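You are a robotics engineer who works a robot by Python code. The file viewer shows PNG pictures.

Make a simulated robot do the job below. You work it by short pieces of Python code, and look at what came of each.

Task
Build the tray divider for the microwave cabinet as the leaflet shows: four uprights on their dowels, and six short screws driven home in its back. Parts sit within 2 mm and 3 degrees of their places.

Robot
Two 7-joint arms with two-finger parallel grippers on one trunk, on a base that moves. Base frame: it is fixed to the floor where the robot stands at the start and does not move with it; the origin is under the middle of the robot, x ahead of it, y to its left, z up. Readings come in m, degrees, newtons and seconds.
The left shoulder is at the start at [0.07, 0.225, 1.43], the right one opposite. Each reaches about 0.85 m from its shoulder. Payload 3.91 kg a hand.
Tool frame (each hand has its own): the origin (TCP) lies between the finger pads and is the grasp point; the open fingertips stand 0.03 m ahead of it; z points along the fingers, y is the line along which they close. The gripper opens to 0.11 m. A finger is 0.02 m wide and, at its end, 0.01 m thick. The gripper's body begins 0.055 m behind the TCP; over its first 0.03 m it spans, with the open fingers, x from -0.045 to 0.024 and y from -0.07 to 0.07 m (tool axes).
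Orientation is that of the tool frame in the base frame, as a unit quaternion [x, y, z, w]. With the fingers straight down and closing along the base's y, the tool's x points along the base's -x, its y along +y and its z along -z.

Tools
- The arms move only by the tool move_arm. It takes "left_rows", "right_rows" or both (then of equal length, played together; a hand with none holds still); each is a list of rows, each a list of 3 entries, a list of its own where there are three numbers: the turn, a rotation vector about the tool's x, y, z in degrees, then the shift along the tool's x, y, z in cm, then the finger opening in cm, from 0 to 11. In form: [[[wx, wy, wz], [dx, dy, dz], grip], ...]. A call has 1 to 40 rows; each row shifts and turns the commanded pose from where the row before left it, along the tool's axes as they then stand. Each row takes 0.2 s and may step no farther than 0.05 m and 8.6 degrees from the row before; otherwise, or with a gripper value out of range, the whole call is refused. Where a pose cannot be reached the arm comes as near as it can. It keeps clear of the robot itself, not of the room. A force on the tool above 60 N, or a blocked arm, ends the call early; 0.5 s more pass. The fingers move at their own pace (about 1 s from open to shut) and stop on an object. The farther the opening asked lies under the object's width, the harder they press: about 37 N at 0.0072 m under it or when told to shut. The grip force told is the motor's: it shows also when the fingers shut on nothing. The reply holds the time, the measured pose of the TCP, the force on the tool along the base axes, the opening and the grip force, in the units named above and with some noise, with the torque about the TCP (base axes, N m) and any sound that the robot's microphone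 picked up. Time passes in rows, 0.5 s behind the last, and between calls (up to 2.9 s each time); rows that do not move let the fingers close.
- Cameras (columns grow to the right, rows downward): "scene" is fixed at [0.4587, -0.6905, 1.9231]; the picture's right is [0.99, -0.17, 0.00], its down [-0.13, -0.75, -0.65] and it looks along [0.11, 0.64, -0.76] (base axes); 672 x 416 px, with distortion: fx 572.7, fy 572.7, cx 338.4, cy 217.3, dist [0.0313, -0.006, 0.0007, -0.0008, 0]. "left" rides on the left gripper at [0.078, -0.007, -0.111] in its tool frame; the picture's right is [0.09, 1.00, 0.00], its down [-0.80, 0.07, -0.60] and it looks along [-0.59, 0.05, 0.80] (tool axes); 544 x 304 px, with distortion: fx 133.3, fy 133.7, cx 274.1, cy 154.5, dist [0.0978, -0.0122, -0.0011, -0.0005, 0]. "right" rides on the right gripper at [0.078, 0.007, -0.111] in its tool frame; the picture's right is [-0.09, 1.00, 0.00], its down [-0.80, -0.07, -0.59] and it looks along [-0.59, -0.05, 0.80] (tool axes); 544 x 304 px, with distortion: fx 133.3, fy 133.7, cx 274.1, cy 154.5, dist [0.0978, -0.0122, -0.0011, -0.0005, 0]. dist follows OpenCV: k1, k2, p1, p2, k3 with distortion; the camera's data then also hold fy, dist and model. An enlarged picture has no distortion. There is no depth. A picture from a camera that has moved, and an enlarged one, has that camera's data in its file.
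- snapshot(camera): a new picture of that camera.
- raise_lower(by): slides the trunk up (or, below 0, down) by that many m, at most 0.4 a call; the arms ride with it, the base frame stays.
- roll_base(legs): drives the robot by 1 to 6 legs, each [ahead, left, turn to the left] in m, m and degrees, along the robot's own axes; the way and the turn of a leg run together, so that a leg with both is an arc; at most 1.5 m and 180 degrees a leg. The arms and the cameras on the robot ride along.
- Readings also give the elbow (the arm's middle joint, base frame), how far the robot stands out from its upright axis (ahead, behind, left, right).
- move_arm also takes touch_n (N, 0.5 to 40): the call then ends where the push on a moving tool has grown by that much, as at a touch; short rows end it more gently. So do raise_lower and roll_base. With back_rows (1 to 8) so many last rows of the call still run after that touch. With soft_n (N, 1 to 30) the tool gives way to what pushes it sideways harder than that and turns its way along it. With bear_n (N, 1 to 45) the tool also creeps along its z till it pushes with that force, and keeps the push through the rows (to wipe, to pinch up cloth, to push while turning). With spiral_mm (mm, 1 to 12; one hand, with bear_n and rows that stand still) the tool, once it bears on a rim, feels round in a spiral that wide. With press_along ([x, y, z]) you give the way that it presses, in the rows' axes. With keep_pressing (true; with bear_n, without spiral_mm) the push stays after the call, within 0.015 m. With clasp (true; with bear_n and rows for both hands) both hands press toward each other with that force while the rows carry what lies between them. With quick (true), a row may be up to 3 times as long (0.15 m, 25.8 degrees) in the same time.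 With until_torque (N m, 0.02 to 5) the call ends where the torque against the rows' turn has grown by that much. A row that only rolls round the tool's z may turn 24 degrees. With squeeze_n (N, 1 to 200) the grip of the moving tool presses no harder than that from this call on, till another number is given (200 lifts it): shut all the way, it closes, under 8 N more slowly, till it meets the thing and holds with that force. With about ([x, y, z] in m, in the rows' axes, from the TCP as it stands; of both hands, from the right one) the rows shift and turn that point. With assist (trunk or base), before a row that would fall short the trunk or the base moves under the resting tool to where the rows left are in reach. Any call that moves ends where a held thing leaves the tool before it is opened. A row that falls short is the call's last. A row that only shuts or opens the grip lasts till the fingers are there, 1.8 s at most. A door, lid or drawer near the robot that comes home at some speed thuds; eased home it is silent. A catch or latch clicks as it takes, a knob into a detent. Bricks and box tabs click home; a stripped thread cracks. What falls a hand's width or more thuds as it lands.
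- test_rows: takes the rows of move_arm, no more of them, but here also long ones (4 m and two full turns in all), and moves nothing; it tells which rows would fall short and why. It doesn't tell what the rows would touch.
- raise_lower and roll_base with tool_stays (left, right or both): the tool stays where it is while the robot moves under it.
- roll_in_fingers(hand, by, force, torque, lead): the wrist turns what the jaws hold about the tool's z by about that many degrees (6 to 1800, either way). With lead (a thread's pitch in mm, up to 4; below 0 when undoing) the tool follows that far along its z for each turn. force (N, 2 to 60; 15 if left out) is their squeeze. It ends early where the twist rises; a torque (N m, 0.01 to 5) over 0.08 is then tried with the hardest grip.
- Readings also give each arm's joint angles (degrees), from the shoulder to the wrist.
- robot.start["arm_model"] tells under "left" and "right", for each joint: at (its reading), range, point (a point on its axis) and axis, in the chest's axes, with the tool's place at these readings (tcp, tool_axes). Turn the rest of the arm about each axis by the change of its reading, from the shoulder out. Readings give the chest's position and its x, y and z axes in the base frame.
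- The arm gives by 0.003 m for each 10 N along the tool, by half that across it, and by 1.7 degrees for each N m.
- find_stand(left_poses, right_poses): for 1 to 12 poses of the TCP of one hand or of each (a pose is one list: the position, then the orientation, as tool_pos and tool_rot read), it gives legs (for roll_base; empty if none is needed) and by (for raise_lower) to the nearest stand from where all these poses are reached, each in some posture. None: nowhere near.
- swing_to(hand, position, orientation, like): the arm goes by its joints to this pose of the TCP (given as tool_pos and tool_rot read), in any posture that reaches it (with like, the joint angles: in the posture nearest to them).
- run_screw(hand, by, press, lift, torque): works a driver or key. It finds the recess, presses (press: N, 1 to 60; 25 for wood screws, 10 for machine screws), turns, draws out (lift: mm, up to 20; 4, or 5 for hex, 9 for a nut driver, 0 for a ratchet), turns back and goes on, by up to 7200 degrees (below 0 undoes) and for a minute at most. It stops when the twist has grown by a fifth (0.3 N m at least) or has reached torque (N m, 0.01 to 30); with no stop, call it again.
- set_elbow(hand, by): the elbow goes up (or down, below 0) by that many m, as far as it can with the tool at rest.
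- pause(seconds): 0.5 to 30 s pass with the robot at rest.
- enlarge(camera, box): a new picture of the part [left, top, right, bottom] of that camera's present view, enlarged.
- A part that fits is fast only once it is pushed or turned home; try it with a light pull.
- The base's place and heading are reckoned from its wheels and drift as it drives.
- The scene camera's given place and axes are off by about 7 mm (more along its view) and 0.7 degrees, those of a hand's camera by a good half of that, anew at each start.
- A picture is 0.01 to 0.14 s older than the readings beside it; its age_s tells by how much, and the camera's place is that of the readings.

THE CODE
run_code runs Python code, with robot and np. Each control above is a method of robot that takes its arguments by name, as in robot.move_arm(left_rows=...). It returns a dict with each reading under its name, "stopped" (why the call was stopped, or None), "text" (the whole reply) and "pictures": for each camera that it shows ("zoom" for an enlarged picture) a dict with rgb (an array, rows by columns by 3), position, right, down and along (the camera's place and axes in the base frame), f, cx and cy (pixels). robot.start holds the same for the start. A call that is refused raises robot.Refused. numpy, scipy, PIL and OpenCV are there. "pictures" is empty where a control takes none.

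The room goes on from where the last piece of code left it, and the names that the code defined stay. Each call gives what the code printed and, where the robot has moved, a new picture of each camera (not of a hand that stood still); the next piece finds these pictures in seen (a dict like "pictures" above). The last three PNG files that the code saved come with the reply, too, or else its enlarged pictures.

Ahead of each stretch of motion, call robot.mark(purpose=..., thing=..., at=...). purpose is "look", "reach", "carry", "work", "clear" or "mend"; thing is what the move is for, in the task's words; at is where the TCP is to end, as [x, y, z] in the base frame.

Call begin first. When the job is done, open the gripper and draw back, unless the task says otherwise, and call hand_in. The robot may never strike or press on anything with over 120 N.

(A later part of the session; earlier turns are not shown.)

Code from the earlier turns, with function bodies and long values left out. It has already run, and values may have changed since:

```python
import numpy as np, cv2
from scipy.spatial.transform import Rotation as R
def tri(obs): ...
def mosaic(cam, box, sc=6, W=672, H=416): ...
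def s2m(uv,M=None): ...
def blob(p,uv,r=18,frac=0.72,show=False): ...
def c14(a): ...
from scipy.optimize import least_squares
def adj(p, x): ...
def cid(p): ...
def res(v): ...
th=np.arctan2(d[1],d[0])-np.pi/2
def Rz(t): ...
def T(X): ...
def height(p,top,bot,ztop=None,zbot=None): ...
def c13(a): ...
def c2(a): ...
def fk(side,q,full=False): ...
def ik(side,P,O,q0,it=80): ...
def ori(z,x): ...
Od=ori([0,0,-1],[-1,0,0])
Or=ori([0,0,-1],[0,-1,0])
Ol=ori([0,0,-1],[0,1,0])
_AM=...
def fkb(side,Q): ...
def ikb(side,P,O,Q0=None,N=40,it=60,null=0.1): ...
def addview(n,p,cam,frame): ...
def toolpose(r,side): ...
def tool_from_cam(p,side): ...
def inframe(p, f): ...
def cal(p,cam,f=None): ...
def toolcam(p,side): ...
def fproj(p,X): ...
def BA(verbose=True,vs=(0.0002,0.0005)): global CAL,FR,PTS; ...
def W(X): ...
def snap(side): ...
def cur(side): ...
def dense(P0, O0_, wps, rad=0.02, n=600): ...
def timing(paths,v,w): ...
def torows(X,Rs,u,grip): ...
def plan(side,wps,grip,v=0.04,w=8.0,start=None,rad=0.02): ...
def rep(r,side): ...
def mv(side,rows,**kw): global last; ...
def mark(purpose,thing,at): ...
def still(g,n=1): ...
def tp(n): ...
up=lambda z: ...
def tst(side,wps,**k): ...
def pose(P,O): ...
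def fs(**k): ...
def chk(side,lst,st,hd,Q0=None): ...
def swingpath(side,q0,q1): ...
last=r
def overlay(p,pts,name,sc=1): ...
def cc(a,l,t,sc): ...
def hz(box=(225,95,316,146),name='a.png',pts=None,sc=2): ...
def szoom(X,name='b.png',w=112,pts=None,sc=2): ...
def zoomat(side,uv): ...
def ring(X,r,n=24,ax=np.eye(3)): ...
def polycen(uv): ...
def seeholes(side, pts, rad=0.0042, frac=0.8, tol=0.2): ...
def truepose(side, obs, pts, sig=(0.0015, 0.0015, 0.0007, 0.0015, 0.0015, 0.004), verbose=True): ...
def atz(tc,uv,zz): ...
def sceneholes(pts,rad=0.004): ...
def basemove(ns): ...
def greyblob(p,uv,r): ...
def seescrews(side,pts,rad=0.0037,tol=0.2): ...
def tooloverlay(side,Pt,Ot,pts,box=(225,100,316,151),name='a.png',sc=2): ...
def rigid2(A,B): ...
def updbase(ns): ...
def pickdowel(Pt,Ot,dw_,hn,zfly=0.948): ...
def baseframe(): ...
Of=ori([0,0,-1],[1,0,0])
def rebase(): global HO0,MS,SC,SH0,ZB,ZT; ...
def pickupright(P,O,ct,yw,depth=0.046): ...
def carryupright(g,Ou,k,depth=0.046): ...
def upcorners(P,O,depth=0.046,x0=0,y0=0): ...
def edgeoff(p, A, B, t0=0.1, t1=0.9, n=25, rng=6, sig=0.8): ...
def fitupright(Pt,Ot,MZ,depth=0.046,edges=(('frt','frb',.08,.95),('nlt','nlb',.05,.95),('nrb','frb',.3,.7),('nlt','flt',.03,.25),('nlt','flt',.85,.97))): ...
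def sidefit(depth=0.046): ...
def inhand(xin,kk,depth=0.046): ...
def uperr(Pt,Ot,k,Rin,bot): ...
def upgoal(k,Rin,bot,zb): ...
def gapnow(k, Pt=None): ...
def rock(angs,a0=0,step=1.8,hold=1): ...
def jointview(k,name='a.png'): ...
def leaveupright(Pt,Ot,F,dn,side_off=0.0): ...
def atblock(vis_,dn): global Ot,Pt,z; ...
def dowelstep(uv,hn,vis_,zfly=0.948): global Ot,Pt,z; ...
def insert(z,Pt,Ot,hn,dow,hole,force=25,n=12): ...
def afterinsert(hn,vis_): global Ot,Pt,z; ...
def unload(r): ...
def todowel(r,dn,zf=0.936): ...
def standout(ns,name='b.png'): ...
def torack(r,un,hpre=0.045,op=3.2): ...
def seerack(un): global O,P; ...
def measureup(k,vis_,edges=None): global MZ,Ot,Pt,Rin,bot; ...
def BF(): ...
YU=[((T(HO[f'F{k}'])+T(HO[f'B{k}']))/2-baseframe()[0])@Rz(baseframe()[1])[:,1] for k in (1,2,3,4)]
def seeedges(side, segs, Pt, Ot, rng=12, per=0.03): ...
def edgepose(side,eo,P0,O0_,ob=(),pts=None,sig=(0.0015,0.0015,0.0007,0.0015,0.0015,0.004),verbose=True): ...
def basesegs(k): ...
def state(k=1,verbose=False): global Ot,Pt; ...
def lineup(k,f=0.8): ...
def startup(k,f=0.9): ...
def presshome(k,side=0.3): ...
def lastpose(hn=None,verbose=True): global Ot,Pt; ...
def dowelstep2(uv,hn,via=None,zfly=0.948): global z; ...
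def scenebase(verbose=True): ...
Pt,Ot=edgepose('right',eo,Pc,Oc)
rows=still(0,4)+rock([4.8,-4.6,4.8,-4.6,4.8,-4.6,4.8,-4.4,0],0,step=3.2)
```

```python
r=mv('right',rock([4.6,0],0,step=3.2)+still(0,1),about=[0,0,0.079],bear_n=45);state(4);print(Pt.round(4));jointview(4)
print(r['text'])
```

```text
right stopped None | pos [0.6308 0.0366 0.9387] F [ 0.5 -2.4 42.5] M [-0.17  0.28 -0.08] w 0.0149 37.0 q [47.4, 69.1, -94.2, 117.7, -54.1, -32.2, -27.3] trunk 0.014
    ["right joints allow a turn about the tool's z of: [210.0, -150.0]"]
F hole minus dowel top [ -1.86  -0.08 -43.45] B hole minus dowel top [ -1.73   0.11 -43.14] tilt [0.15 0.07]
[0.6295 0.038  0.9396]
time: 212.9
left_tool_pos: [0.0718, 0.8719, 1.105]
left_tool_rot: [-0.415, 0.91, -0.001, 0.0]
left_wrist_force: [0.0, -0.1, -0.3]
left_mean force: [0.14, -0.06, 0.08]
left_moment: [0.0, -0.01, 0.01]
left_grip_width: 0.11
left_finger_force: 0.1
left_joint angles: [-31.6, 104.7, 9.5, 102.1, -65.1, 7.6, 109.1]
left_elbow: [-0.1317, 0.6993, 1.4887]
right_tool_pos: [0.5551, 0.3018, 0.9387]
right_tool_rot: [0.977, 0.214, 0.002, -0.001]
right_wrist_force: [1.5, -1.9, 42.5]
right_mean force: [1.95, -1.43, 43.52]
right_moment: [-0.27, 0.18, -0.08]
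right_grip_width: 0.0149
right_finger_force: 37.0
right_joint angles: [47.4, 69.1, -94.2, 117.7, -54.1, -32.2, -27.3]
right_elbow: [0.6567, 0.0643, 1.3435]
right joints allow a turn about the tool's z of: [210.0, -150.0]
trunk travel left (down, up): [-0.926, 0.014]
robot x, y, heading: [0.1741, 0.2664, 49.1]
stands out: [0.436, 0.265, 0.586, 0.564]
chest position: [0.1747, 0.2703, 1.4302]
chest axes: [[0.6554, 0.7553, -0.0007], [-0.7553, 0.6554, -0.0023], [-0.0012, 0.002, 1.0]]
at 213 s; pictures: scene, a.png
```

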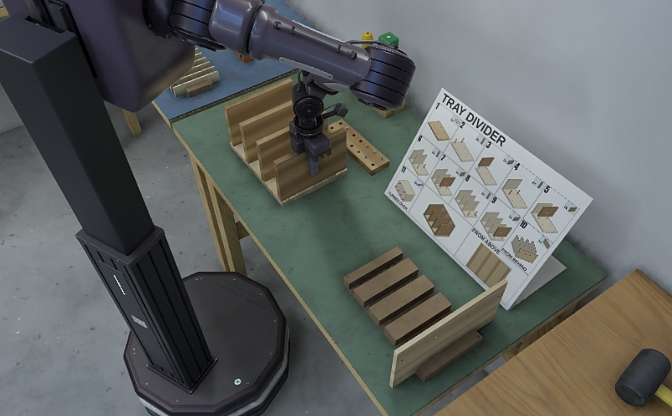

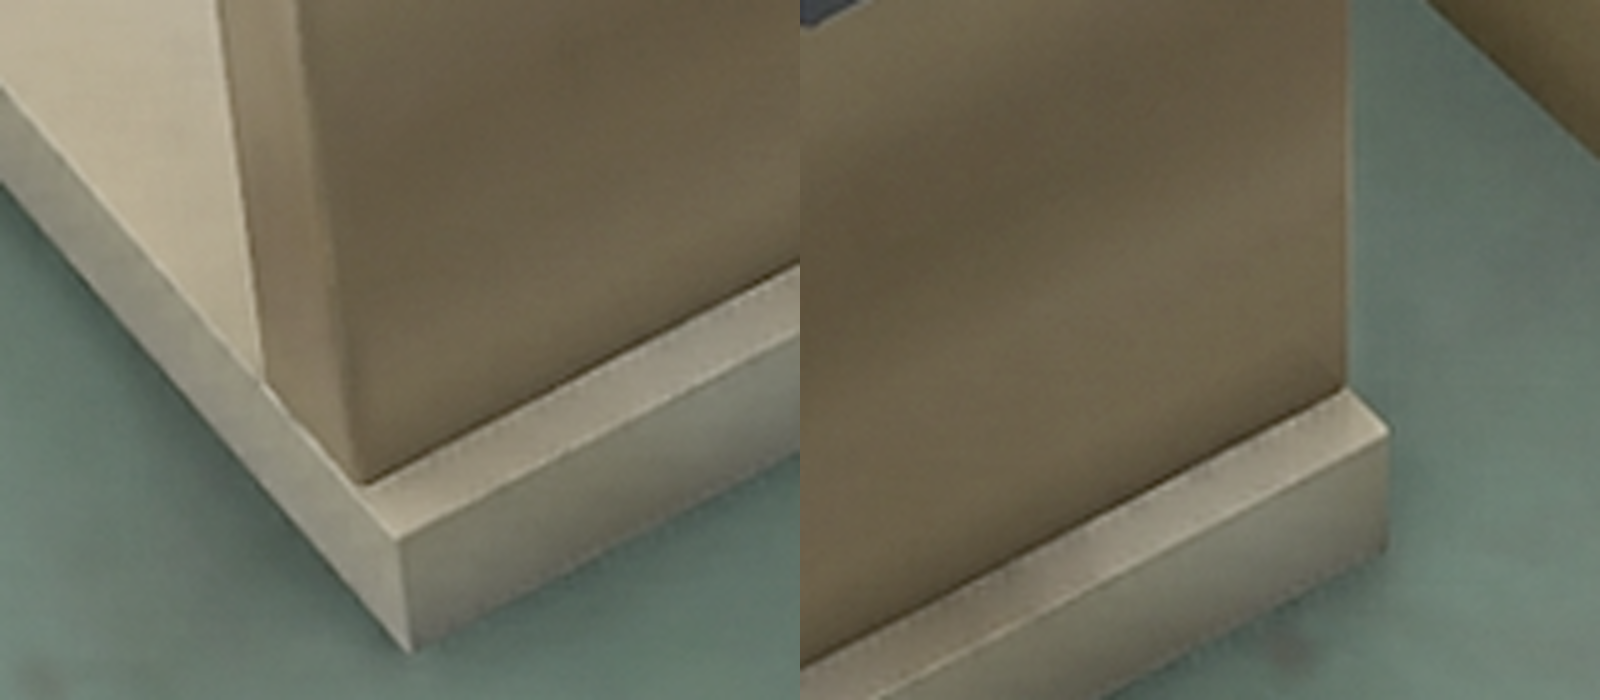

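```python
Oh=ori([1,0,0],[0,0,1])
def Ry(a): return R.from_euler('y',a,degrees=True).as_matrix()
print(np.round(Ry(-90)@Of-Oh,6).max())
print('tip now');
def tipposes(b,a1=0.65,b1=None):
    b1=b if b1 is None else b1
    return [(np.array([0.631,b,0.94]),Of),(np.array([0.64,(b+b1)/2,0.995]),Ry(-45)@Of),(np.array([a1,b1,0.947]),Oh)]
fs(left_poses=tipposes(0.28)+[(np.array([0.631,0.28,1.04]),Of)],right_poses=tipposes(0.038))
for bc in (0.16,0.08,0.0):
    print('centre',bc)
    holes=[(np.array([0.625,bc+y,1.245]),Od) for y in (0.1215,-0.1215)]+[(np.array([0.737,bc+y,1.245]),Od) for y in (0.09,-0.09)]
    picks=[(np.array([0.82,0.145,1.03]),Od),(np.array([0.82,-0.005,1.03]),Od),(np.array([0.82,0.0,1.22]),Od)]
    hold=[(np.array([0.62,bc,1.052]),Oh)]
    print(' L drives, R holds');fs(left_poses=holes+picks,right_poses=hold)
    print(' R drives');fs(right_poses=holes+picks)
    print(' R drives, L holds');fs(right_poses=holes+picks,left_poses=[(np.array([0.62,bc+0.081,1.052]),Oh)])
    print(' R lays');fs(right_poses=hold+[(np.array([0.587,-0.5,0.97]),Of)])
```

```text
0.0
tip now
legs: []
by: 0.0
centre 0.16
 L drives, R holds
legs: None
by: None
 R drives
legs: []
by: -0.2
 R drives, L holds
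legs: [[-0.075, -0.15, 0.0], [0.0, 0.0, 15.0]]
by: 0.0
 R lays
legs: [[0.0, -0.075, 0.0]]
by: 0.0
centre 0.08
 L drives, R holds
legs: [[0.0, -0.15, 0.0], [0.0, 0.0, -15.0]]
by: -0.1
 R drives
legs: [[0.0, 0.075, 0.0], [0.0, 0.0, -15.0]]
by: 0.0
 R drives, L holds
legs: [[0.0, 0.075, 0.0], [0.0, 0.0, -15.0]]
by: 0.0
 R lays
legs: [[0.0, -0.075, 0.0]]
by: 0.0
centre 0.0
 L drives, R holds
legs: [[-0.075, -0.225, 0.0], [0.0, 0.0, -15.0]]
by: -0.1
 R drives
legs: [[0.0, 0.0, -15.0]]
by: 0.0
 R drives, L holds
legs: [[0.0, 0.0, -15.0]]
by: 0.0
 R lays
legs: [[0.0, -0.075, 0.0]]
by: 0.0
at 213 s; pictures: scene
```

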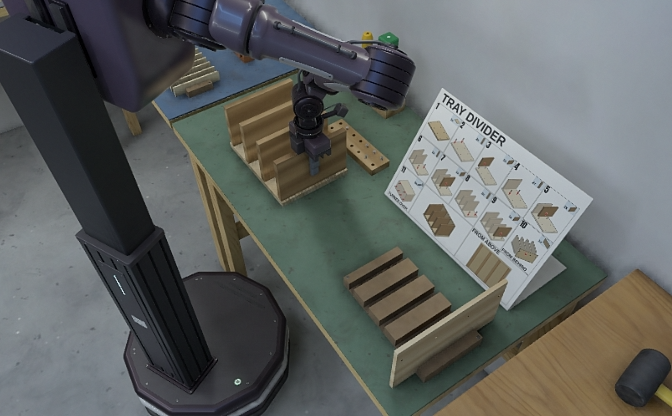

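```python
def longrows(side,wps,start=None,g=3):
    P0,O0_=start or cur(side);rows=[]
    for P1,O1 in wps:
        P1=np.array(P1,float);rows.append([np.degrees(R.from_matrix(O0_.T@O1).as_rotvec()).round(3).tolist(),(O0_.T@(P1-P0)*100).round(3).tolist(),g]);P0,O0_=P1,O1
    return rows
def tl(side,wps,label='',**k):
    try: t=robot.test_rows(**{side+'_rows':longrows(side,wps,**k)})['text']
    except Exception as e: t='ERR '+str(e)
    print(label,'::',t)
def tippath(b,a1=0.65,b1=None,n=6):
    b1=b if b1 is None else b1
    return [(np.array([0.631+(a1-0.631)*i/n,b+(b1-b)*i/n,0.8467+0.01+0.1*np.sin(np.radians(90*i/n))+0.094*np.cos(np.radians(90*i/n))]),Ry(-90*i/n)@Of) for i in range(n+1)]
tl('right',tippath(0.038),'R tip')
for via,nm in ((Or,'via Or'),(Ol,'via Ol')):
    tl('left',[([0.52,0.5,1.08],via),([0.631,0.28,1.04],Of),([0.631,0.28,0.94],Of)]+tippath(0.28),'L tip '+nm)
tl('left',[([0.631,0.28,1.04],Od),([0.631,0.28,0.94],Od)]+[(p,Ry(-15*i)@Od) for i,(p,o) in enumerate(tippath(0.28))],'L tip Od')
for O_,nm in ((Of,'Of'),(Or,'Or')):
    tl('right',[([0.631,0.038,1.05],Of),([0.82,0.0,1.05],O_),([0.82,0.145,1.03],O_),([0.82,0.145,1.24],O_),([0.737,0.25,1.245],O_),([0.737,0.07,1.245],O_),([0.625,0.28,1.245],O_),([0.625,0.04,1.245],O_)],'R screws '+nm)
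tl('right',[([0.631,0.038,1.05],Of),([0.85,0.1,1.13],Of),([0.977,0.19,1.13],Of),([0.977,0.19,1.03],Of)],'R driver')
```

```text
R tip :: every row is in reach
L tip via Or :: left hand would fall short: row 1, 2, 3, 4, 5, 6, 7, 8, 9, 10 (row 1: joint 1, 7 at its end (1 is at the shoulder); short by 0.121 m and 29.0 degrees; another posture of the arm reaches the last pose; with assist the robot looks for a place from which the rows are in reach)
L tip via Ol :: left hand would fall short: row 2, 3, 4, 5, 6, 7, 8, 9, 10 (row 2: joint 1, 2 at its end (1 is at the shoulder); short by 0.205 m and 73.0 degrees; another posture of the arm reaches the last pose; with assist the robot looks for a place from which the rows are in reach)
L tip Od :: left hand would fall short: row 1, 2, 3, 4, 5, 6, 7, 8, 9 (row 1: joint 1, 2 at its end (1 is at the shoulder); short by 0.219 m and 10.0 degrees; another posture of the arm reaches the last pose; with assist the robot looks for a place from which the rows are in reach)
R screws Of :: right hand would fall short: row 8 (row 8: joint 4, 5 at its end (1 is at the shoulder); short by 0.08 m and 0.0 degrees; the last pose is in reach with the trunk moved by -0.15 m; with assist the robot looks for a place from which the rows are in reach)
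R screws Or :: right hand would fall short: row 8 (row 8: joint 4, 5 at its end (1 is at the shoulder); short by 0.08 m and 0.0 degrees; the last pose is in reach with the trunk moved by -0.15 m; with assist the robot looks for a place from which the rows are in reach)
R driver :: every row is in reach
at 213 s; pictures: scene
```

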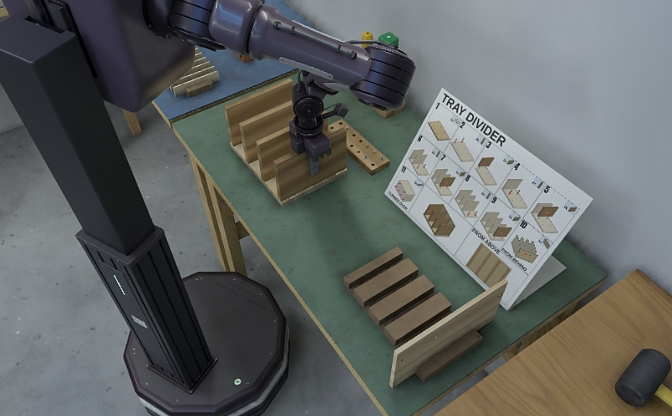

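```python
ch=T(last['chest position']);HD=last['robot x, y, heading'][2]-np.degrees(th);print(ch,HD)
def allik(side,P,O,st,hd,N=150):
    Rm=Rz(np.radians(hd));P_=Rm.T@(np.array(P)-st);O_=Rm.T@O
    rg=_AM[side]['rg'];mid=rg.mean(1);hw=(rg[:,1]-rg[:,0])/2;Q=mid+hw*np.random.RandomState(1).uniform(-.9,.9,(N,7))
    for k in range(50):
        p,o,pts,axs=fkb(side,Q)
        e=np.c_[P_-p,0.3*R.from_matrix(O_@o.transpose(0,2,1)).as_rotvec()]
        J=np.concatenate([np.cross(axs,p[:,None]-pts),0.3*axs],2).transpose(0,2,1)
        dq=np.degrees(np.einsum('nij,nj->ni',J.transpose(0,2,1)@np.linalg.inv(J@J.transpose(0,2,1)+(2e-3 if k<15 else 1e-4)*np.eye(6)),e))
        dq/=np.maximum(1,np.abs(dq).max(1,keepdims=True)/20);Q=np.clip(Q+dq,rg[:,0]+.5,rg[:,1]-.5)
    p,o,pts,_=fkb(side,Q);err=np.linalg.norm(P_-p,axis=1)+0.3*R.from_matrix(O_@o.transpose(0,2,1)).magnitude()
    ok=err<1e-3;Q=Q[ok];el=pts[ok,3];i=np.argsort(el[:,2]);return Q[i],el[i]
def follow(side,q0,path,st,hd,n=3,show=True):
    Rm=Rz(np.radians(hd));q=np.array(q0,float);out=[]
    for j,(P,O) in enumerate(path):
        for t in ([1] if j==0 else np.arange(1,n+1)/n):
            Pp,Op=path[max(j-1,0)];Pi=np.array(Pp)+(np.array(P)-Pp)*t;Oi=Op@R.from_rotvec(R.from_matrix(Op.T@O).as_rotvec()*t).as_matrix()
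            q,e,m,el=ikb(side,Rm.T@(Pi-st),Rm.T@Oi,Q0=[q],it=20,null=0.05)
        pts=fkb(side,q[None])[2][0]
        if show: print(np.round(P,2),q.round(0),'err',round(e,3),'m',round(m),'elbow',el.round(2),'wrist',pts[4].round(2))
    return q
for hd in (24,10,0):
    Q,el=allik('left',[0.631,0.28,1.04],Of,ch,hd);print('heading',hd,len(Q))
    for q,e in list(zip(Q,el))[::max(1,len(Q)//7)]: print('  ',q.round(0),e.round(2))
print('right');follow('right',last['right_joint angles'],tippath(0.038),ch,HD)
```

```text
[0.27320562 0.17012017 1.4302    ] 23.885121172731612
heading 24 45
   [  16.    1.  -57.   98.   42. -111.  172.] [ 0.16  0.21 -0.28]
   [  16.    1.  -57.   98.   42. -111.  172.] [ 0.16  0.21 -0.28]
   [  16.    1.  -57.   98.   42. -111.  172.] [ 0.16  0.21 -0.28]
   [  19.    2.  -60.   97.   50. -113.  167.] [ 0.17  0.22 -0.28]
   [ 72.   7. -94.  90. -84. -18. -31.] [ 0.35  0.24 -0.09]
   [ 72.   7. -94.  90. -84. -18. -31.] [ 0.35  0.24 -0.09]
   [ 72.   7. -94.  90. -84. -18. -31.] [ 0.35  0.24 -0.09]
   [  89.    2. -114.   94.  -66.   -2.  -22.] [ 0.37  0.22 -0.01]
heading 10 54
   [  -3.    0.  -28.  112.   -4. -109. -158.] [ 0.07  0.21 -0.3 ]
   [  13.   14.  -53.  108.   53. -114.  172.] [ 0.15  0.28 -0.28]
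   [  13.   14.  -53.  108.   53. -114.  172.] [ 0.15  0.28 -0.28]
   [ 71.  24. -93. 103. -84. -19. -21.] [ 0.33  0.33 -0.09]
   [ 71.  24. -93. 103. -84. -19. -21.] [ 0.33  0.33 -0.09]
   [ 71.  24. -93. 103. -84. -19. -21.] [ 0.33  0.33 -0.09]
   [ 71.  24. -93. 103. -84. -19. -21.] [ 0.33  0.33 -0.09]
   [ 115.   -2. -145.  111.  -31.    8.    3.] [0.34 0.2  0.11]
heading 0 40
   [ -10.    3.  -20.  119.   -3. -109. -158.] [ 0.03  0.23 -0.3 ]
   [ 68.  37. -90. 112. -84. -21. -16.] [ 0.3   0.39 -0.09]
   [ 68.  37. -90. 112. -84. -21. -16.] [ 0.3   0.39 -0.09]
   [ 68.  37. -90. 112. -84. -21. -16.] [ 0.3   0.39 -0.09]
   [ 68.  37. -90. 112. -84. -21. -16.] [ 0.3   0.39 -0.09]
   [ 68.  37. -90. 112. -84. -21. -16.] [ 0.3   0.39 -0.09]
   [ 68.  37. -90. 112. -84. -21. -16.] [ 0.3   0.39 -0.09]
   [ 114.   12. -146.  118.  -35.    1.    4.] [0.34 0.27 0.11]
right
[0.63 0.04 0.95] [ 46.  69. -90. 119. -58. -32. -26.] err 0.0 m 25 elbow [ 0.16 -0.5  -0.09] wrist [ 0.3  -0.3  -0.23]
[0.63 0.04 0.97] [ 36.  74. -85. 128. -48. -52. -31.] err 0.0 m 16 elbow [ 0.13 -0.51 -0.08] wrist [ 0.25 -0.29 -0.22]
[0.64 0.04 0.99] [  31.   76. -102.  133.   19.  -67.  -82.] err 0.0 m 11 elbow [ 0.11 -0.52 -0.08] wrist [ 0.16 -0.29 -0.25]
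[0.64 0.04 0.99] [  -1.   58.  -85.  125.   84.  -52. -147.] err 0.015 m 0 elbow [ 0.06 -0.47 -0.18] wrist [ 0.08 -0.22 -0.3 ]
[0.64 0.04 0.99] [ -32.   42.  -52.  118.   77.  -23. -156.] err 0.0 m 7 elbow [-0.05 -0.42 -0.21] wrist [ 0.06 -0.19 -0.33]
[0.65 0.04 0.98] [ -36.   30.  -44.  105.   73.    0. -153.] err 0.0 m 11 elbow [-0.08 -0.36 -0.22] wrist [ 0.05 -0.17 -0.38]
[0.65 0.04 0.96] [ -34.   17.  -36.   86.   73.   23. -145.] err 0.0 m 11 elbow [-0.08 -0.3  -0.25] wrist [ 0.06 -0.15 -0.45]
at 213 s; pictures: none, as the robot has not moved
```

```python
for q0 in ([89,2,-114,94,-66,-2,-22],[75,7,-98,90,-80,-15,-29]):
    print('left');follow('left',q0,[([0.631,0.28,1.04],Of),([0.631,0.28,0.94],Of)]+tippath(0.28),ch,HD)
Ok=ori([1,0,0],[0,-1,0])
for bb in (0.16,0.079):
    tl('right',[([0.631,0.038,1.05],Of),([0.587,-0.5,1.05],Of),([0.587,-0.5,0.975],Of),([0.587,-0.5,1.03],Of),([0.58,-0.2,1.08],Ry(-45)@Rz(-0.6)@Of),([0.6,bb,1.08],Ok),([0.62,bb,1.052],Ok)],f'lay {bb}')
    fs(right_poses=[(np.array([0.62,bb,1.052]),Ok)])
fs(right_poses=[(np.array([0.587,-0.5,0.975]),Of)])
```

```text
left
[0.63 0.28 1.04] [  86.    4. -110.   94.  -70.   -5.  -24.] err 0.0 m 6 elbow [ 0.37  0.22 -0.03] wrist [ 0.38 -0.04 -0.13]
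[0.63 0.28 0.94] [  66.    4. -105.   78.  -69.  -20.  -40.] err 0.0 m 6 elbow [ 0.34  0.22 -0.13] wrist [ 0.4  -0.04 -0.23]
[0.63 0.28 0.95] [  65.    5. -101.   79.  -72.  -22.  -40.] err 0.0 m 7 elbow [ 0.34  0.23 -0.13] wrist [ 0.4  -0.04 -0.22]
[0.63 0.28 0.97] [ 62.  13. -98.  94. -66. -40. -40.] err 0.0 m 15 elbow [ 0.33  0.27 -0.14] wrist [ 0.36 -0.01 -0.21]
[0.64 0.28 0.99] [ 54.  22. -96. 105. -46. -59. -58.] err 0.0 m 24 elbow [ 0.3   0.32 -0.17] wrist [ 0.32  0.04 -0.23]
[0.64 0.28 0.99] [  62.   23. -120.  109.    3.  -65.  -82.] err 0.0 m 25 elbow [ 0.31  0.32 -0.14] wrist [ 0.27  0.07 -0.27]
[0.64 0.28 0.99] [  53.   18. -131.  100.   60.  -57. -124.] err 0.0 m 16 elbow [ 0.29  0.3  -0.18] wrist [ 0.21  0.09 -0.36]
[0.65 0.28 0.98] [  24.   21. -105.   88.   65.  -23. -146.] err 0.0 m 19 elbow [ 0.18  0.31 -0.26] wrist [ 0.16  0.07 -0.41]
[0.65 0.28 0.96] [  10.   14.  -91.   69.   66.    5. -144.] err 0.0 m 16 elbow [ 0.12  0.27 -0.29] wrist [ 0.15  0.05 -0.47]
left
[0.63 0.28 1.04] [  82.    5. -105.   93.  -74.   -9.  -27.] err 0.0 m 7 elbow [ 0.36  0.23 -0.05] wrist [ 0.38 -0.04 -0.13]
[0.63 0.28 0.94] [  66.    4. -105.   78.  -69.  -20.  -40.] err 0.0 m 6 elbow [ 0.34  0.22 -0.13] wrist [ 0.4  -0.04 -0.23]
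[0.63 0.28 0.95] [  65.    5. -101.   79.  -72.  -22.  -40.] err 0.0 m 7 elbow [ 0.34  0.23 -0.13] wrist [ 0.4  -0.04 -0.22]
[0.63 0.28 0.97] [ 62.  13. -98.  94. -66. -40. -40.] err 0.0 m 15 elbow [ 0.33  0.27 -0.14] wrist [ 0.36 -0.01 -0.21]
[0.64 0.28 0.99] [ 54.  22. -96. 105. -46. -59. -58.] err 0.0 m 24 elbow [ 0.3   0.32 -0.17] wrist [ 0.32  0.04 -0.23]
[0.64 0.28 0.99] [  62.   23. -120.  109.    3.  -65.  -82.] err 0.0 m 25 elbow [ 0.31  0.32 -0.14] wrist [ 0.27  0.07 -0.27]
[0.64 0.28 0.99] [  53.   18. -131.  100.   60.  -57. -124.] err 0.0 m 16 elbow [ 0.29  0.3  -0.18] wrist [ 0.21  0.09 -0.36]
[0.65 0.28 0.98] [  24.   21. -105.   88.   65.  -23. -146.] err 0.0 m 19 elbow [ 0.18  0.31 -0.26] wrist [ 0.16  0.07 -0.41]
[0.65 0.28 0.96] [  10.   14.  -91.   69.   66.    5. -144.] err 0.0 m 16 elbow [ 0.12  0.27 -0.29] wrist [ 0.15  0.05 -0.47]
lay 0.16 :: right hand would fall short: row 6, 7 (row 6: joint 3, 5 at its end (1 is at the shoulder); short by 0.311 m and 61.0 degrees; another posture of the arm reaches the last pose; with assist the robot looks for a place from which the rows are in reach)
legs: []
by: 0.0
lay 0.079 :: right hand would fall short: row 6, 7 (row 6: joint 3, 5 at its end (1 is at the shoulder); short by 0.239 m and 60.0 degrees; another posture of the arm reaches the last pose; with assist the robot looks for a place from which the rows are in reach)
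legs: []
by: 0.0
legs: [[0.0, -0.075, 0.0]]
by: 0.0
at 213 s; pictures: scene
```

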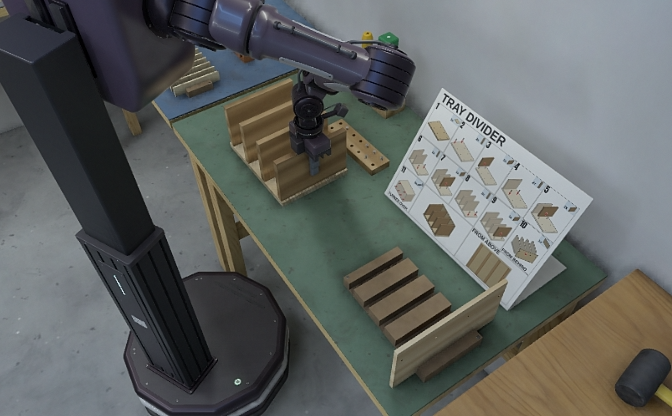

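```python
Ok2=ori([1,0,0],[0,1,0])
for O_,nm in ((Ok,'cam right'),(Ok2,'cam left')):
  for bb in (0.16,0.079):
    Q,el=allik('right',[0.62,bb,1.052],O_,ch,HD,N=300);print(nm,bb,len(Q))
    seenq=[]
    for q,e in zip(Q,el):
        if all(np.abs(q-s_).max()>25 for s_ in seenq): seenq.append(q);print('  ',q.round(0),e.round(2))
for O_,nm in ((Of,'rack Of'),(Od,'rack Od')):
    Q,el=allik('right',[0.587,-0.5,1.0],O_,ch,HD,N=300);print(nm,len(Q));seenq=[]
    for q,e in zip(Q,el):
        if all(np.abs(q-s_).max()>30 for s_ in seenq): seenq.append(q);print('  ',q.round(0),e.round(2))
```

```text
cam right 0.16 103
   [-27.  13. -56. 101.  84.  17. -78.] [-0.06 -0.28 -0.27]
   [-43.  -1. -36. 106.  56.  32. -88.] [-0.13 -0.21 -0.23]
cam right 0.079 113
   [-35.  24. -51. 108.  84.  17. -71.] [-0.08 -0.34 -0.24]
   [-51.   8. -30. 112.  56.  30. -79.] [-0.15 -0.26 -0.2 ]
cam left 0.16 78
   [-27.  13. -56. 101.  84.  17. 102.] [-0.06 -0.28 -0.27]
   [-43.  -2. -36. 106.  56.  32.  92.] [-0.13 -0.21 -0.23]
cam left 0.079 76
   [-35.  24. -51. 108.  84.  17. 109.] [-0.08 -0.34 -0.24]
   [-51.   7. -29. 112.  55.  31. 100.] [-0.16 -0.25 -0.2 ]
rack Of 218
   [ -3.  27.  97.  69.  -3. -96. 111.] [ 0.05 -0.38 -0.26]
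   [ -3.  29.  90.  67.  29. -96.  85.] [ 0.05 -0.39 -0.25]
   [ -4.  29. 104.  66. -35. -96. 137.] [ 0.05 -0.39 -0.25]
   [ -2.  34.  86.  58.  59. -94.  58.] [ 0.06 -0.41 -0.24]
   [ -8.  36. 108.  55. -68. -93. 167.] [ 0.03 -0.42 -0.23]
   [ 33.  55. 120.  46.  83. -35.   7.] [ 0.14 -0.48 -0.14]
   [ 132.  131. -109.   47.  -82.  -29. -148.] [-0.06 -0.47 -0.13]
   [ -56.   52.   64.   49.  -78.  -17. -142.] [-0.07 -0.47 -0.1 ]
   [ 58.  66. 134.  53.  71.  -1. -10.] [ 0.15 -0.51 -0.07]
   [ 103.  121. -128.   56.  -64.    8. -127.] [-0.07 -0.49 -0.05]
   [ 90.  74. 131.  61.  53.  19. -27.] [ 0.13 -0.52 -0.01]
   [-66. 103. -61.  64.  42.  25. -37.] [ 0.11 -0.52  0.01]
   [120.  78. 115.  65.  39.  27. -40.] [ 0.11 -0.53  0.02]
   [  71.  112. -130.   65.  -37.   27. -102.] [-0.03 -0.51  0.02]
   [-35. 101. -79.  67.  29.  30. -48.] [ 0.09 -0.53  0.03]
   [157.  79.  93.  67.  24.  31. -53.] [ 0.08 -0.53  0.04]
   [ -5. 102. -99.  68.  15.  33. -59.] [ 0.07 -0.53  0.04]
   [  33.  105. -118.   69.   -7.   34.  -77.] [ 0.02 -0.52  0.05]
rack Od 177
   [ -3.  27.  97.  69.  -3. -96. -70.] [ 0.05 -0.38 -0.26]
   [ -4.  29. 104.  66. -35. -96. -43.] [ 0.05 -0.39 -0.25]
   [  -3.   29.   89.   65.   35.  -96. -101.] [ 0.05 -0.39 -0.25]
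   [  -1.   36.   86.   55.   67.  -93. -130.] [ 0.07 -0.42 -0.23]
   [ -9.  37. 108.  53. -71. -92.  -9.] [ 0.02 -0.42 -0.23]
   [167. 141. -73.  49. -78. -88.  -1.] [ 0.01 -0.43 -0.22]
   [-46.  48.  73.  47. -82. -32.  31.] [-0.06 -0.46 -0.13]
   [ 127.  129. -114.   49.  -79.  -21.   36.] [-0.07 -0.47 -0.11]
   [ 56.  65. 134.  53.  72.  -4. 172.] [ 0.15 -0.51 -0.08]
   [ 102.  121. -128.   57.  -63.    9.   54.] [-0.07 -0.49 -0.04]
   [ 91.  75. 130.  61.  53.  19. 152.] [ 0.13 -0.52 -0.01]
   [-66. 103. -61.  64.  42.  25. 143.] [ 0.11 -0.52  0.01]
   [  71.  112. -130.   65.  -37.   27.   78.] [-0.03 -0.51  0.02]
   [135.  78. 106.  66.  33.  29. 135.] [ 0.1  -0.53  0.02]
   [-26. 101. -86.  67.  25.  31. 128.] [ 0.08 -0.53  0.03]
   [167.  78.  86.  68.  19.  32. 124.] [ 0.07 -0.53  0.04]
   [  40.  106. -121.   69.  -12.   33.   99.] [ 0.01 -0.52  0.04]
   [   7.  103. -105.   69.    9.   34.  116.] [ 0.06 -0.53  0.05]
at 213 s; pictures: none, as the robot has not moved
```

```python
Rm=Rz(np.radians(HD));tgtL=np.array([0.625,0.33,1.06])
q1=ikb('left',Rm.T@(tgtL-ch),Rm.T@Of,Q0=[[86,10,-110,94,-70,-5,-24]],null=0.05);print(q1)
swingpath('left',np.array(last['left_joint angles']),q1[0])
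```

```text
(array([  90.34028595,   12.66530077, -110.92267509,  100.43714597,  -69.29393575,   -3.20506866,  -26.78903259]), np.float64(1.9590083997875958e-16), np.float64(14.665300773816634), array([ 0.36279142,  0.26948954, -0.00357475]))
[0.434 0.756 1.109] [ 0.  0. -1.] [0.18 0.69 1.49]
[0.415 0.732 1.07 ] [ 0.07 -0.12 -0.99] [0.14 0.68 1.44]
[0.437 0.671 1.029] [ 0.14 -0.27 -0.95] [0.14 0.68 1.38]
[0.489 0.586 1.007] [ 0.17 -0.42 -0.89] [0.17 0.67 1.33]
[0.547 0.491 1.01 ] [ 0.15 -0.53 -0.83] [0.23 0.67 1.29]
[0.588 0.401 1.029] [ 0.07 -0.57 -0.82] [0.3  0.65 1.28]
[0.607 0.334 1.048] [-0.02 -0.5  -0.87] [0.38 0.64 1.31]
[0.612 0.307 1.056] [-0.05 -0.3  -0.95] [0.45 0.61 1.36]
[0.625 0.33  1.06 ] [-0. -0. -1.] [0.5  0.56 1.43]
at 213 s; pictures: none, as the robot has not moved
```

```python
mark('work','upright',Pt)
r=mv('right',[[[0,0,0],[0,-0.05,-0.7],0],[[0,0,0],[0,-0.05,-0.7],0]]+still(0,2))
tgtL=np.array([0.61,0.40,1.085])
q1=ikb('left',Rm.T@(tgtL-ch),Rm.T@Of,Q0=[[86,20,-105,100,-70,-5,-24]],null=0.05);print(q1)
swingpath('left',np.array(last['left_joint angles']),q1[0])
```

```text
right stopped None | pos [0.6312 0.0365 0.9387] F [3.  1.4 5.8] M [-0.02  0.13  0.09] w 0.0149 37.2 q [47.1, 69.4, -94.0, 118.3, -54.1, -32.6, -27.2] trunk 0.015
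    ["right joints allow a turn about the tool's z of: [200.0, -150.0]"]
(array([  96.0822816 ,   25.36314495, -113.14700642,  108.06927009,  -68.69483167,   -0.81465357,  -32.48311939]), np.float64(2.6164588467567544e-16), np.float64(15.305168327874725), array([0.34409821, 0.33376412, 0.02363054]))
[0.432 0.756 1.109] [ 0.  0. -1.] [0.18 0.69 1.49]
[0.418 0.731 1.079] [ 0.07 -0.11 -0.99] [0.14 0.68 1.45]
[0.44  0.677 1.046] [ 0.13 -0.24 -0.96] [0.14 0.68 1.4 ]
[0.487 0.602 1.029] [ 0.17 -0.38 -0.91] [0.17 0.68 1.35]
[0.538 0.52  1.033] [ 0.16 -0.48 -0.86] [0.22 0.68 1.32]
[0.577 0.444 1.049] [ 0.1  -0.51 -0.85] [0.28 0.67 1.31]
[0.595 0.39  1.066] [ 0.03 -0.45 -0.89] [0.35 0.66 1.34]
[0.602 0.372 1.075] [-0.02 -0.27 -0.96] [0.41 0.65 1.39]
[0.61  0.4   1.085] [ 0.  0. -1.] [0.45 0.61 1.45]
at 214 s; pictures: scene
```

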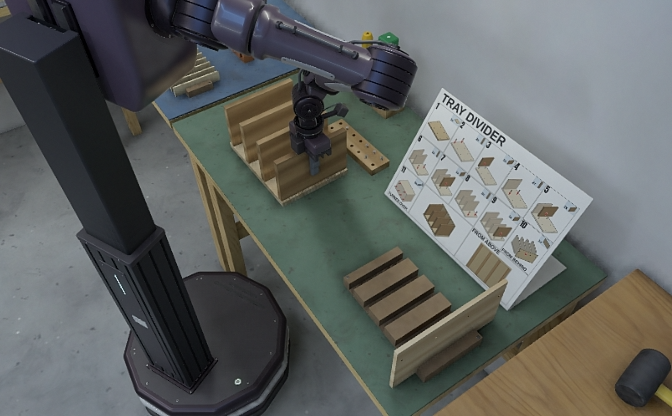

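```python
mark('reach','upright',[0.631,0.281,0.9415])
pp=pose(tgtL,Of)
r=robot.swing_to(hand='left',position=pp[0],orientation=pp[1],like=q1[0].round(1).tolist());last=r;rep(r,'left');rep(r,'right')
f=BF();u1=f(0,YU[0],0.13);print(u1)
tl('left',[(u1+up(0.045),Of),(u1-up(0.05),Of)]+tippath(0.28),'L tip')
t=robot.test_rows(left_rows=longrows('left',[(u1+up(0.045),Of),(u1-up(0.05),Of)]+tippath(0.28)),right_rows=longrows('right',[cur('right')]*2+tippath(0.038)))['text'];print(t)
ML=mosaic('left',[270,0,470,175],W=544,H=304)
overlay(cal(ML,'left'),{f'{k}{i}':W(f(x,YU[k]+y,0.13)) for k in (0,1) for i,(x,y) in enumerate([(.1,.0075),(.1,-.0075),(-.1,.0075),(-.1,-.0075)])},'a.png')
```

```text
left stopped None | pos [0.6097 0.3994 1.0846] F [-0.6  0.2  0. ] M [ 0.05  0.01 -0.01] w 0.11 0.2 q [94.9, 26.6, -111.0, 109.7, -70.6, -2.2, -31.9] trunk 0.015
right stopped None | pos [0.6311 0.0364 0.9388] F [0.6 2.7 7.8] M [-0.09  0.15  0.05] w 0.0149 37.1 q [47.6, 69.3, -94.5, 118.6, -54.2, -32.7, -26.8] trunk 0.015
[0.63346344 0.28091301 0.99171437]
L tip :: left hand would fall short: row 7 (row 7: joint 3 at its end (1 is at the shoulder); short by 0.002 m and 4.0 degrees; another posture of the arm reaches the last pose; with assist the robot looks for a place from which the rows are in reach)
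left hand would fall short: row 7 (row 7: joint 3 at its end (1 is at the shoulder); short by 0.002 m and 4.0 degrees; another posture of the arm reaches the last pose; with assist the robot looks for a place from which the rows are in reach)
at 220 s; pictures: scene, left, a.png
```

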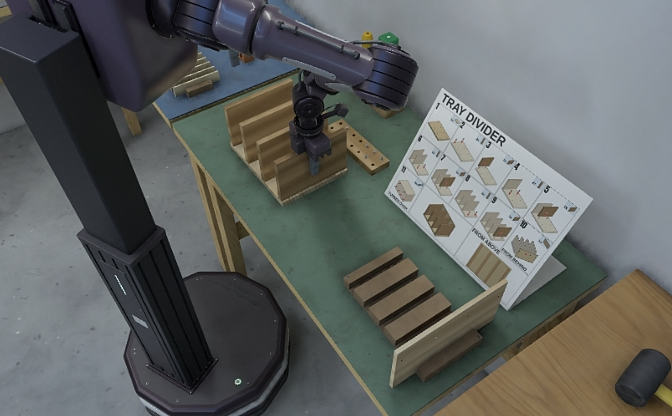

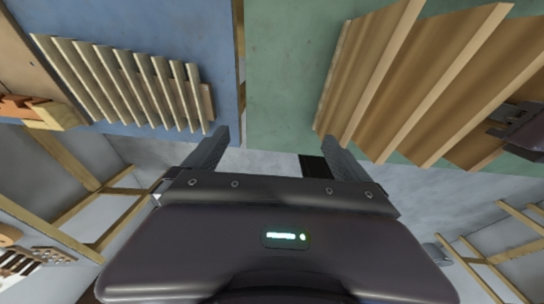

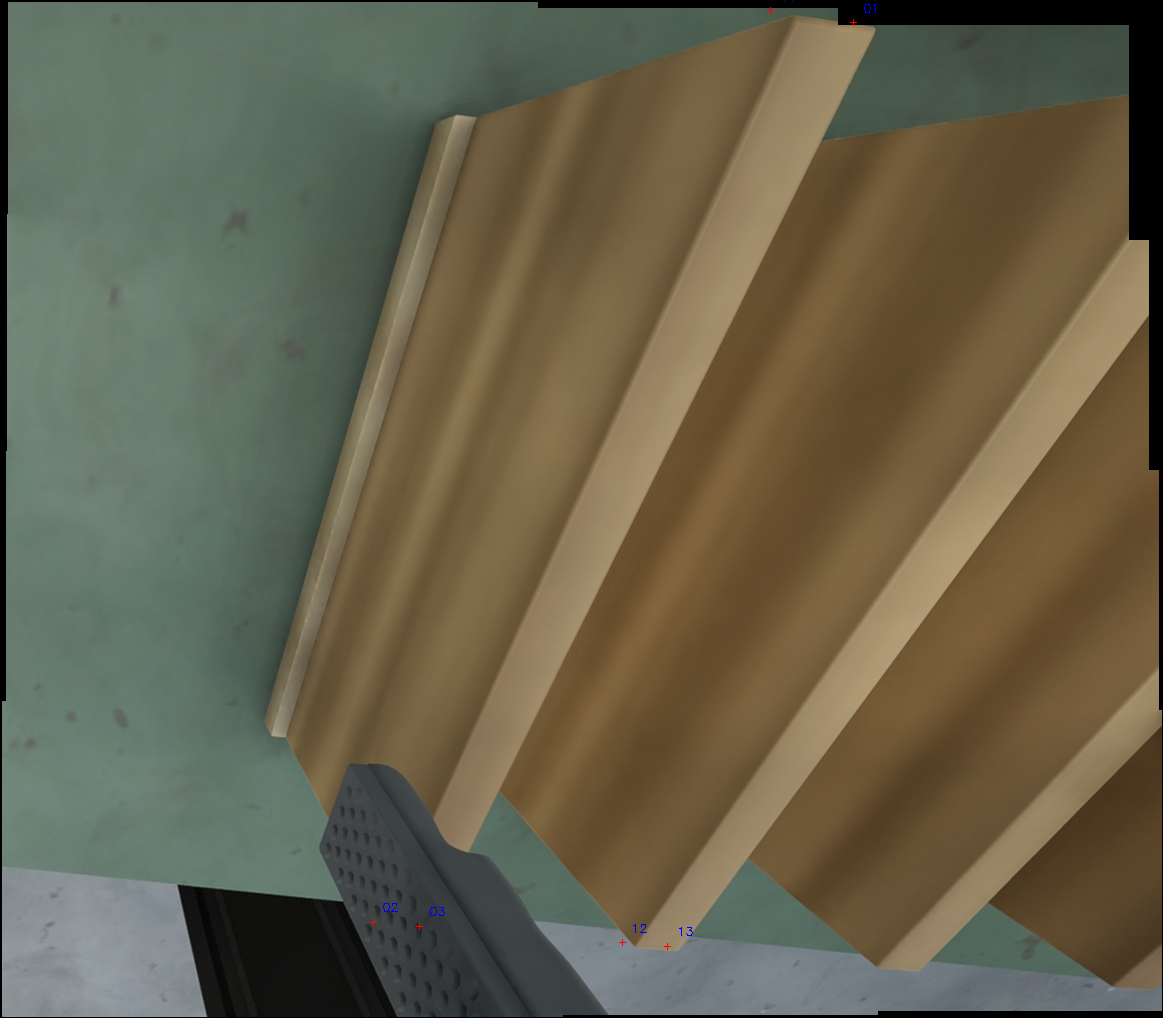

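```python
MLf=mosaic('left',[190,110,370,175],W=544,H=304);tc=toolcam(MLf,'left')
overlay(tc,{f'{i}':np.array([x,y,0.03]) for i,(x,y) in enumerate([(.009,-.055),(-.009,-.055),(.009,.055),(-.009,.055)])},'a.png',1.5)
print(MLf['rgb'].shape)
```

```text
(395, 1068, 3)
at 220 s; pictures: a.png
```

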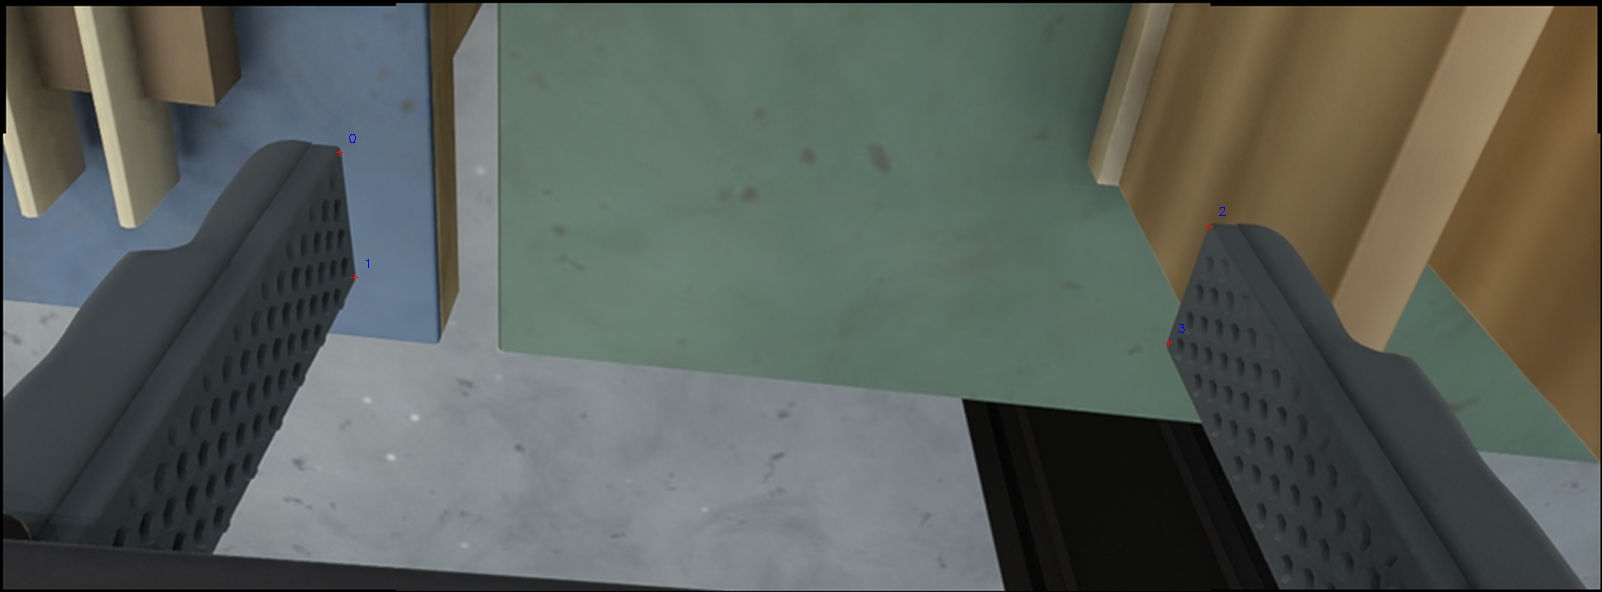

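```python
PcL,OcL=cur('left');f=BF()
tcl=toolcam(ML,'left')
def ptpose(side,obs,P0,O0_,sig=(0.004,0.004,0.003,0.004,0.004,0.006)):
    def res(x):
        P=P0+x[:3];O=R.from_rotvec(x[3:]).as_matrix()@O0_
        return np.r_[np.concatenate([(fproj(tc,((X-P)@O)[None])[0]-uv)/2 for tc,X,uv in obs]),x/np.array(sig)]
    so=least_squares(res,np.zeros(6),x_scale=1e-3);print('res',(so.fun[:-6]*2).round(1),'d',(so.x*1000).round(1))
    return P0+so.x[:3],R.from_rotvec(so.x[3:]).as_matrix()@O0_
obs=[(tcl,f(.1,YU[0]+.0075,.13),(794,14)),(tcl,f(.1,YU[0]-.0075,.13),(877,28)),(tcl,f(.1,.135,0),(457,114)),(tcl,f(-.1,.135,0),(273,736)),(tcl,f(-.1,YU[1]+.0075,.13),(635,947)),(tcl,f(-.1,YU[1]-.0075,.13),(680,951)),(tcl,f(-.1,YU[2]+.0075,.13),(878,967)),(tcl,f(-.1,YU[2]-.0075,.13),(921,971))]
PL,OL=ptpose('left',obs,PcL,OcL);print(PL.round(4),np.degrees(R.from_matrix(OL@Of.T).as_rotvec()).round(2))
xb=scenebase()
```

```text
res [ 0.1  0.7  0.9 -1.4 -1.2  1.9 -0.1 -0.5 -0.2  0.   0.2 -0.2 -0.9  0.   0.2 -0.3] d [ 0.9  3.2 -0.9  3.6  2.4 -1.1]
[0.6106 0.4026 1.0863] [ 0.06  0.03 -0.02]
15 -2.0 | 3 1.0 | 15 1.0 | 15 0.5 | 15 0.0 | base d [ 0.22 -1.12  2.48] rms 0.65
at 220 s; pictures: 1193_zoom.png, 1194_zoom.png, 1195_zoom.png
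```

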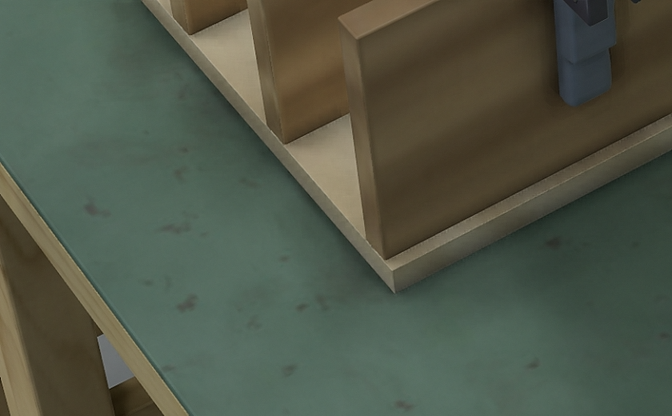

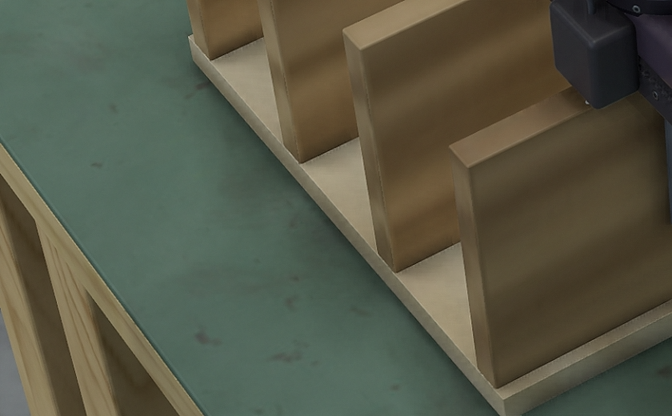

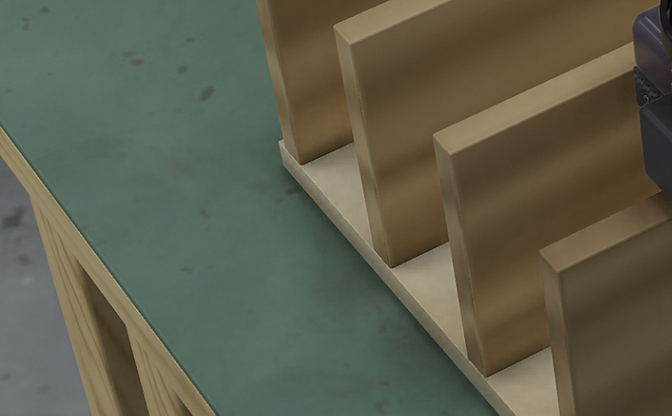

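```python
Ob=Rz(baseframe()[1])@Of
rows=plan('left',[(u1+up(0.06),Ob,0.012),(u1+up(0.04),Ob)],3.4,v=0.03,start=(PL,OL))
r=mv('left',rows)
PcL,OcL=cur('left');print(PcL.round(4))
ML=mosaic('left',[235,0,325,170],W=544,H=304);tc=toolcam(ML,'left');zz=PcL[2]+0.001-u1[2];ks=[]
for y in (-.0075,.0075):
    o,nr=edgeoff(tc,np.array([0.085,y,zz]),np.array([0.015,y,zz]),0,1,rng=24)
    X=np.array([atz(tc,q,zz) for t,q,_ in o]);k=np.polyfit(X[:,0],X[:,1],1);ks.append(k);print('edge',len(o),'y0 mm',round(k[1]*1000,2),'deg',np.degrees(k[0]).round(2),'sd',round(np.std(np.polyval(k,X[:,0])-X[:,1])*1000,2))
k=np.mean(ks,0);ye=np.polyval(k,0.1)
o,nr=edgeoff(tc,np.array([0.0995,ye-0.004,zz]),np.array([0.0995,ye+0.004,zz]),0,1,n=7,rng=30);xe=np.median([atz(tc,q,zz)[0] for t,q,_ in o]);print(xe,zz)
overlay(tc,{'e':np.array([xe,ye,zz]),'l':np.array([0.05,np.polyval(ks[0],.05),zz]),'r':np.array([0.05,np.polyval(ks[1],.05),zz])},'a.png')
```

```text
left stopped None | pos [0.6326 0.278  1.0313] F [-0.3  0.5 -0.7] M [-0.02  0.01  0.01] w 0.034 0.1 q [86.1, 3.1, -111.7, 93.9, -68.2, -5.5, -23.9] trunk 0.015
    ["left joints allow a turn about the tool's z of: [170.0, -200.0]"]
[0.6327 0.2784 1.0315]
edge 19 y0 mm -12.55 deg 3.57 sd 0.8
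edge 25 y0 mm 6.92 deg 0.02 sd 0.19
0.10004423727515604 0.04073920952229937
at 221 s; pictures: scene, left, a.png
```

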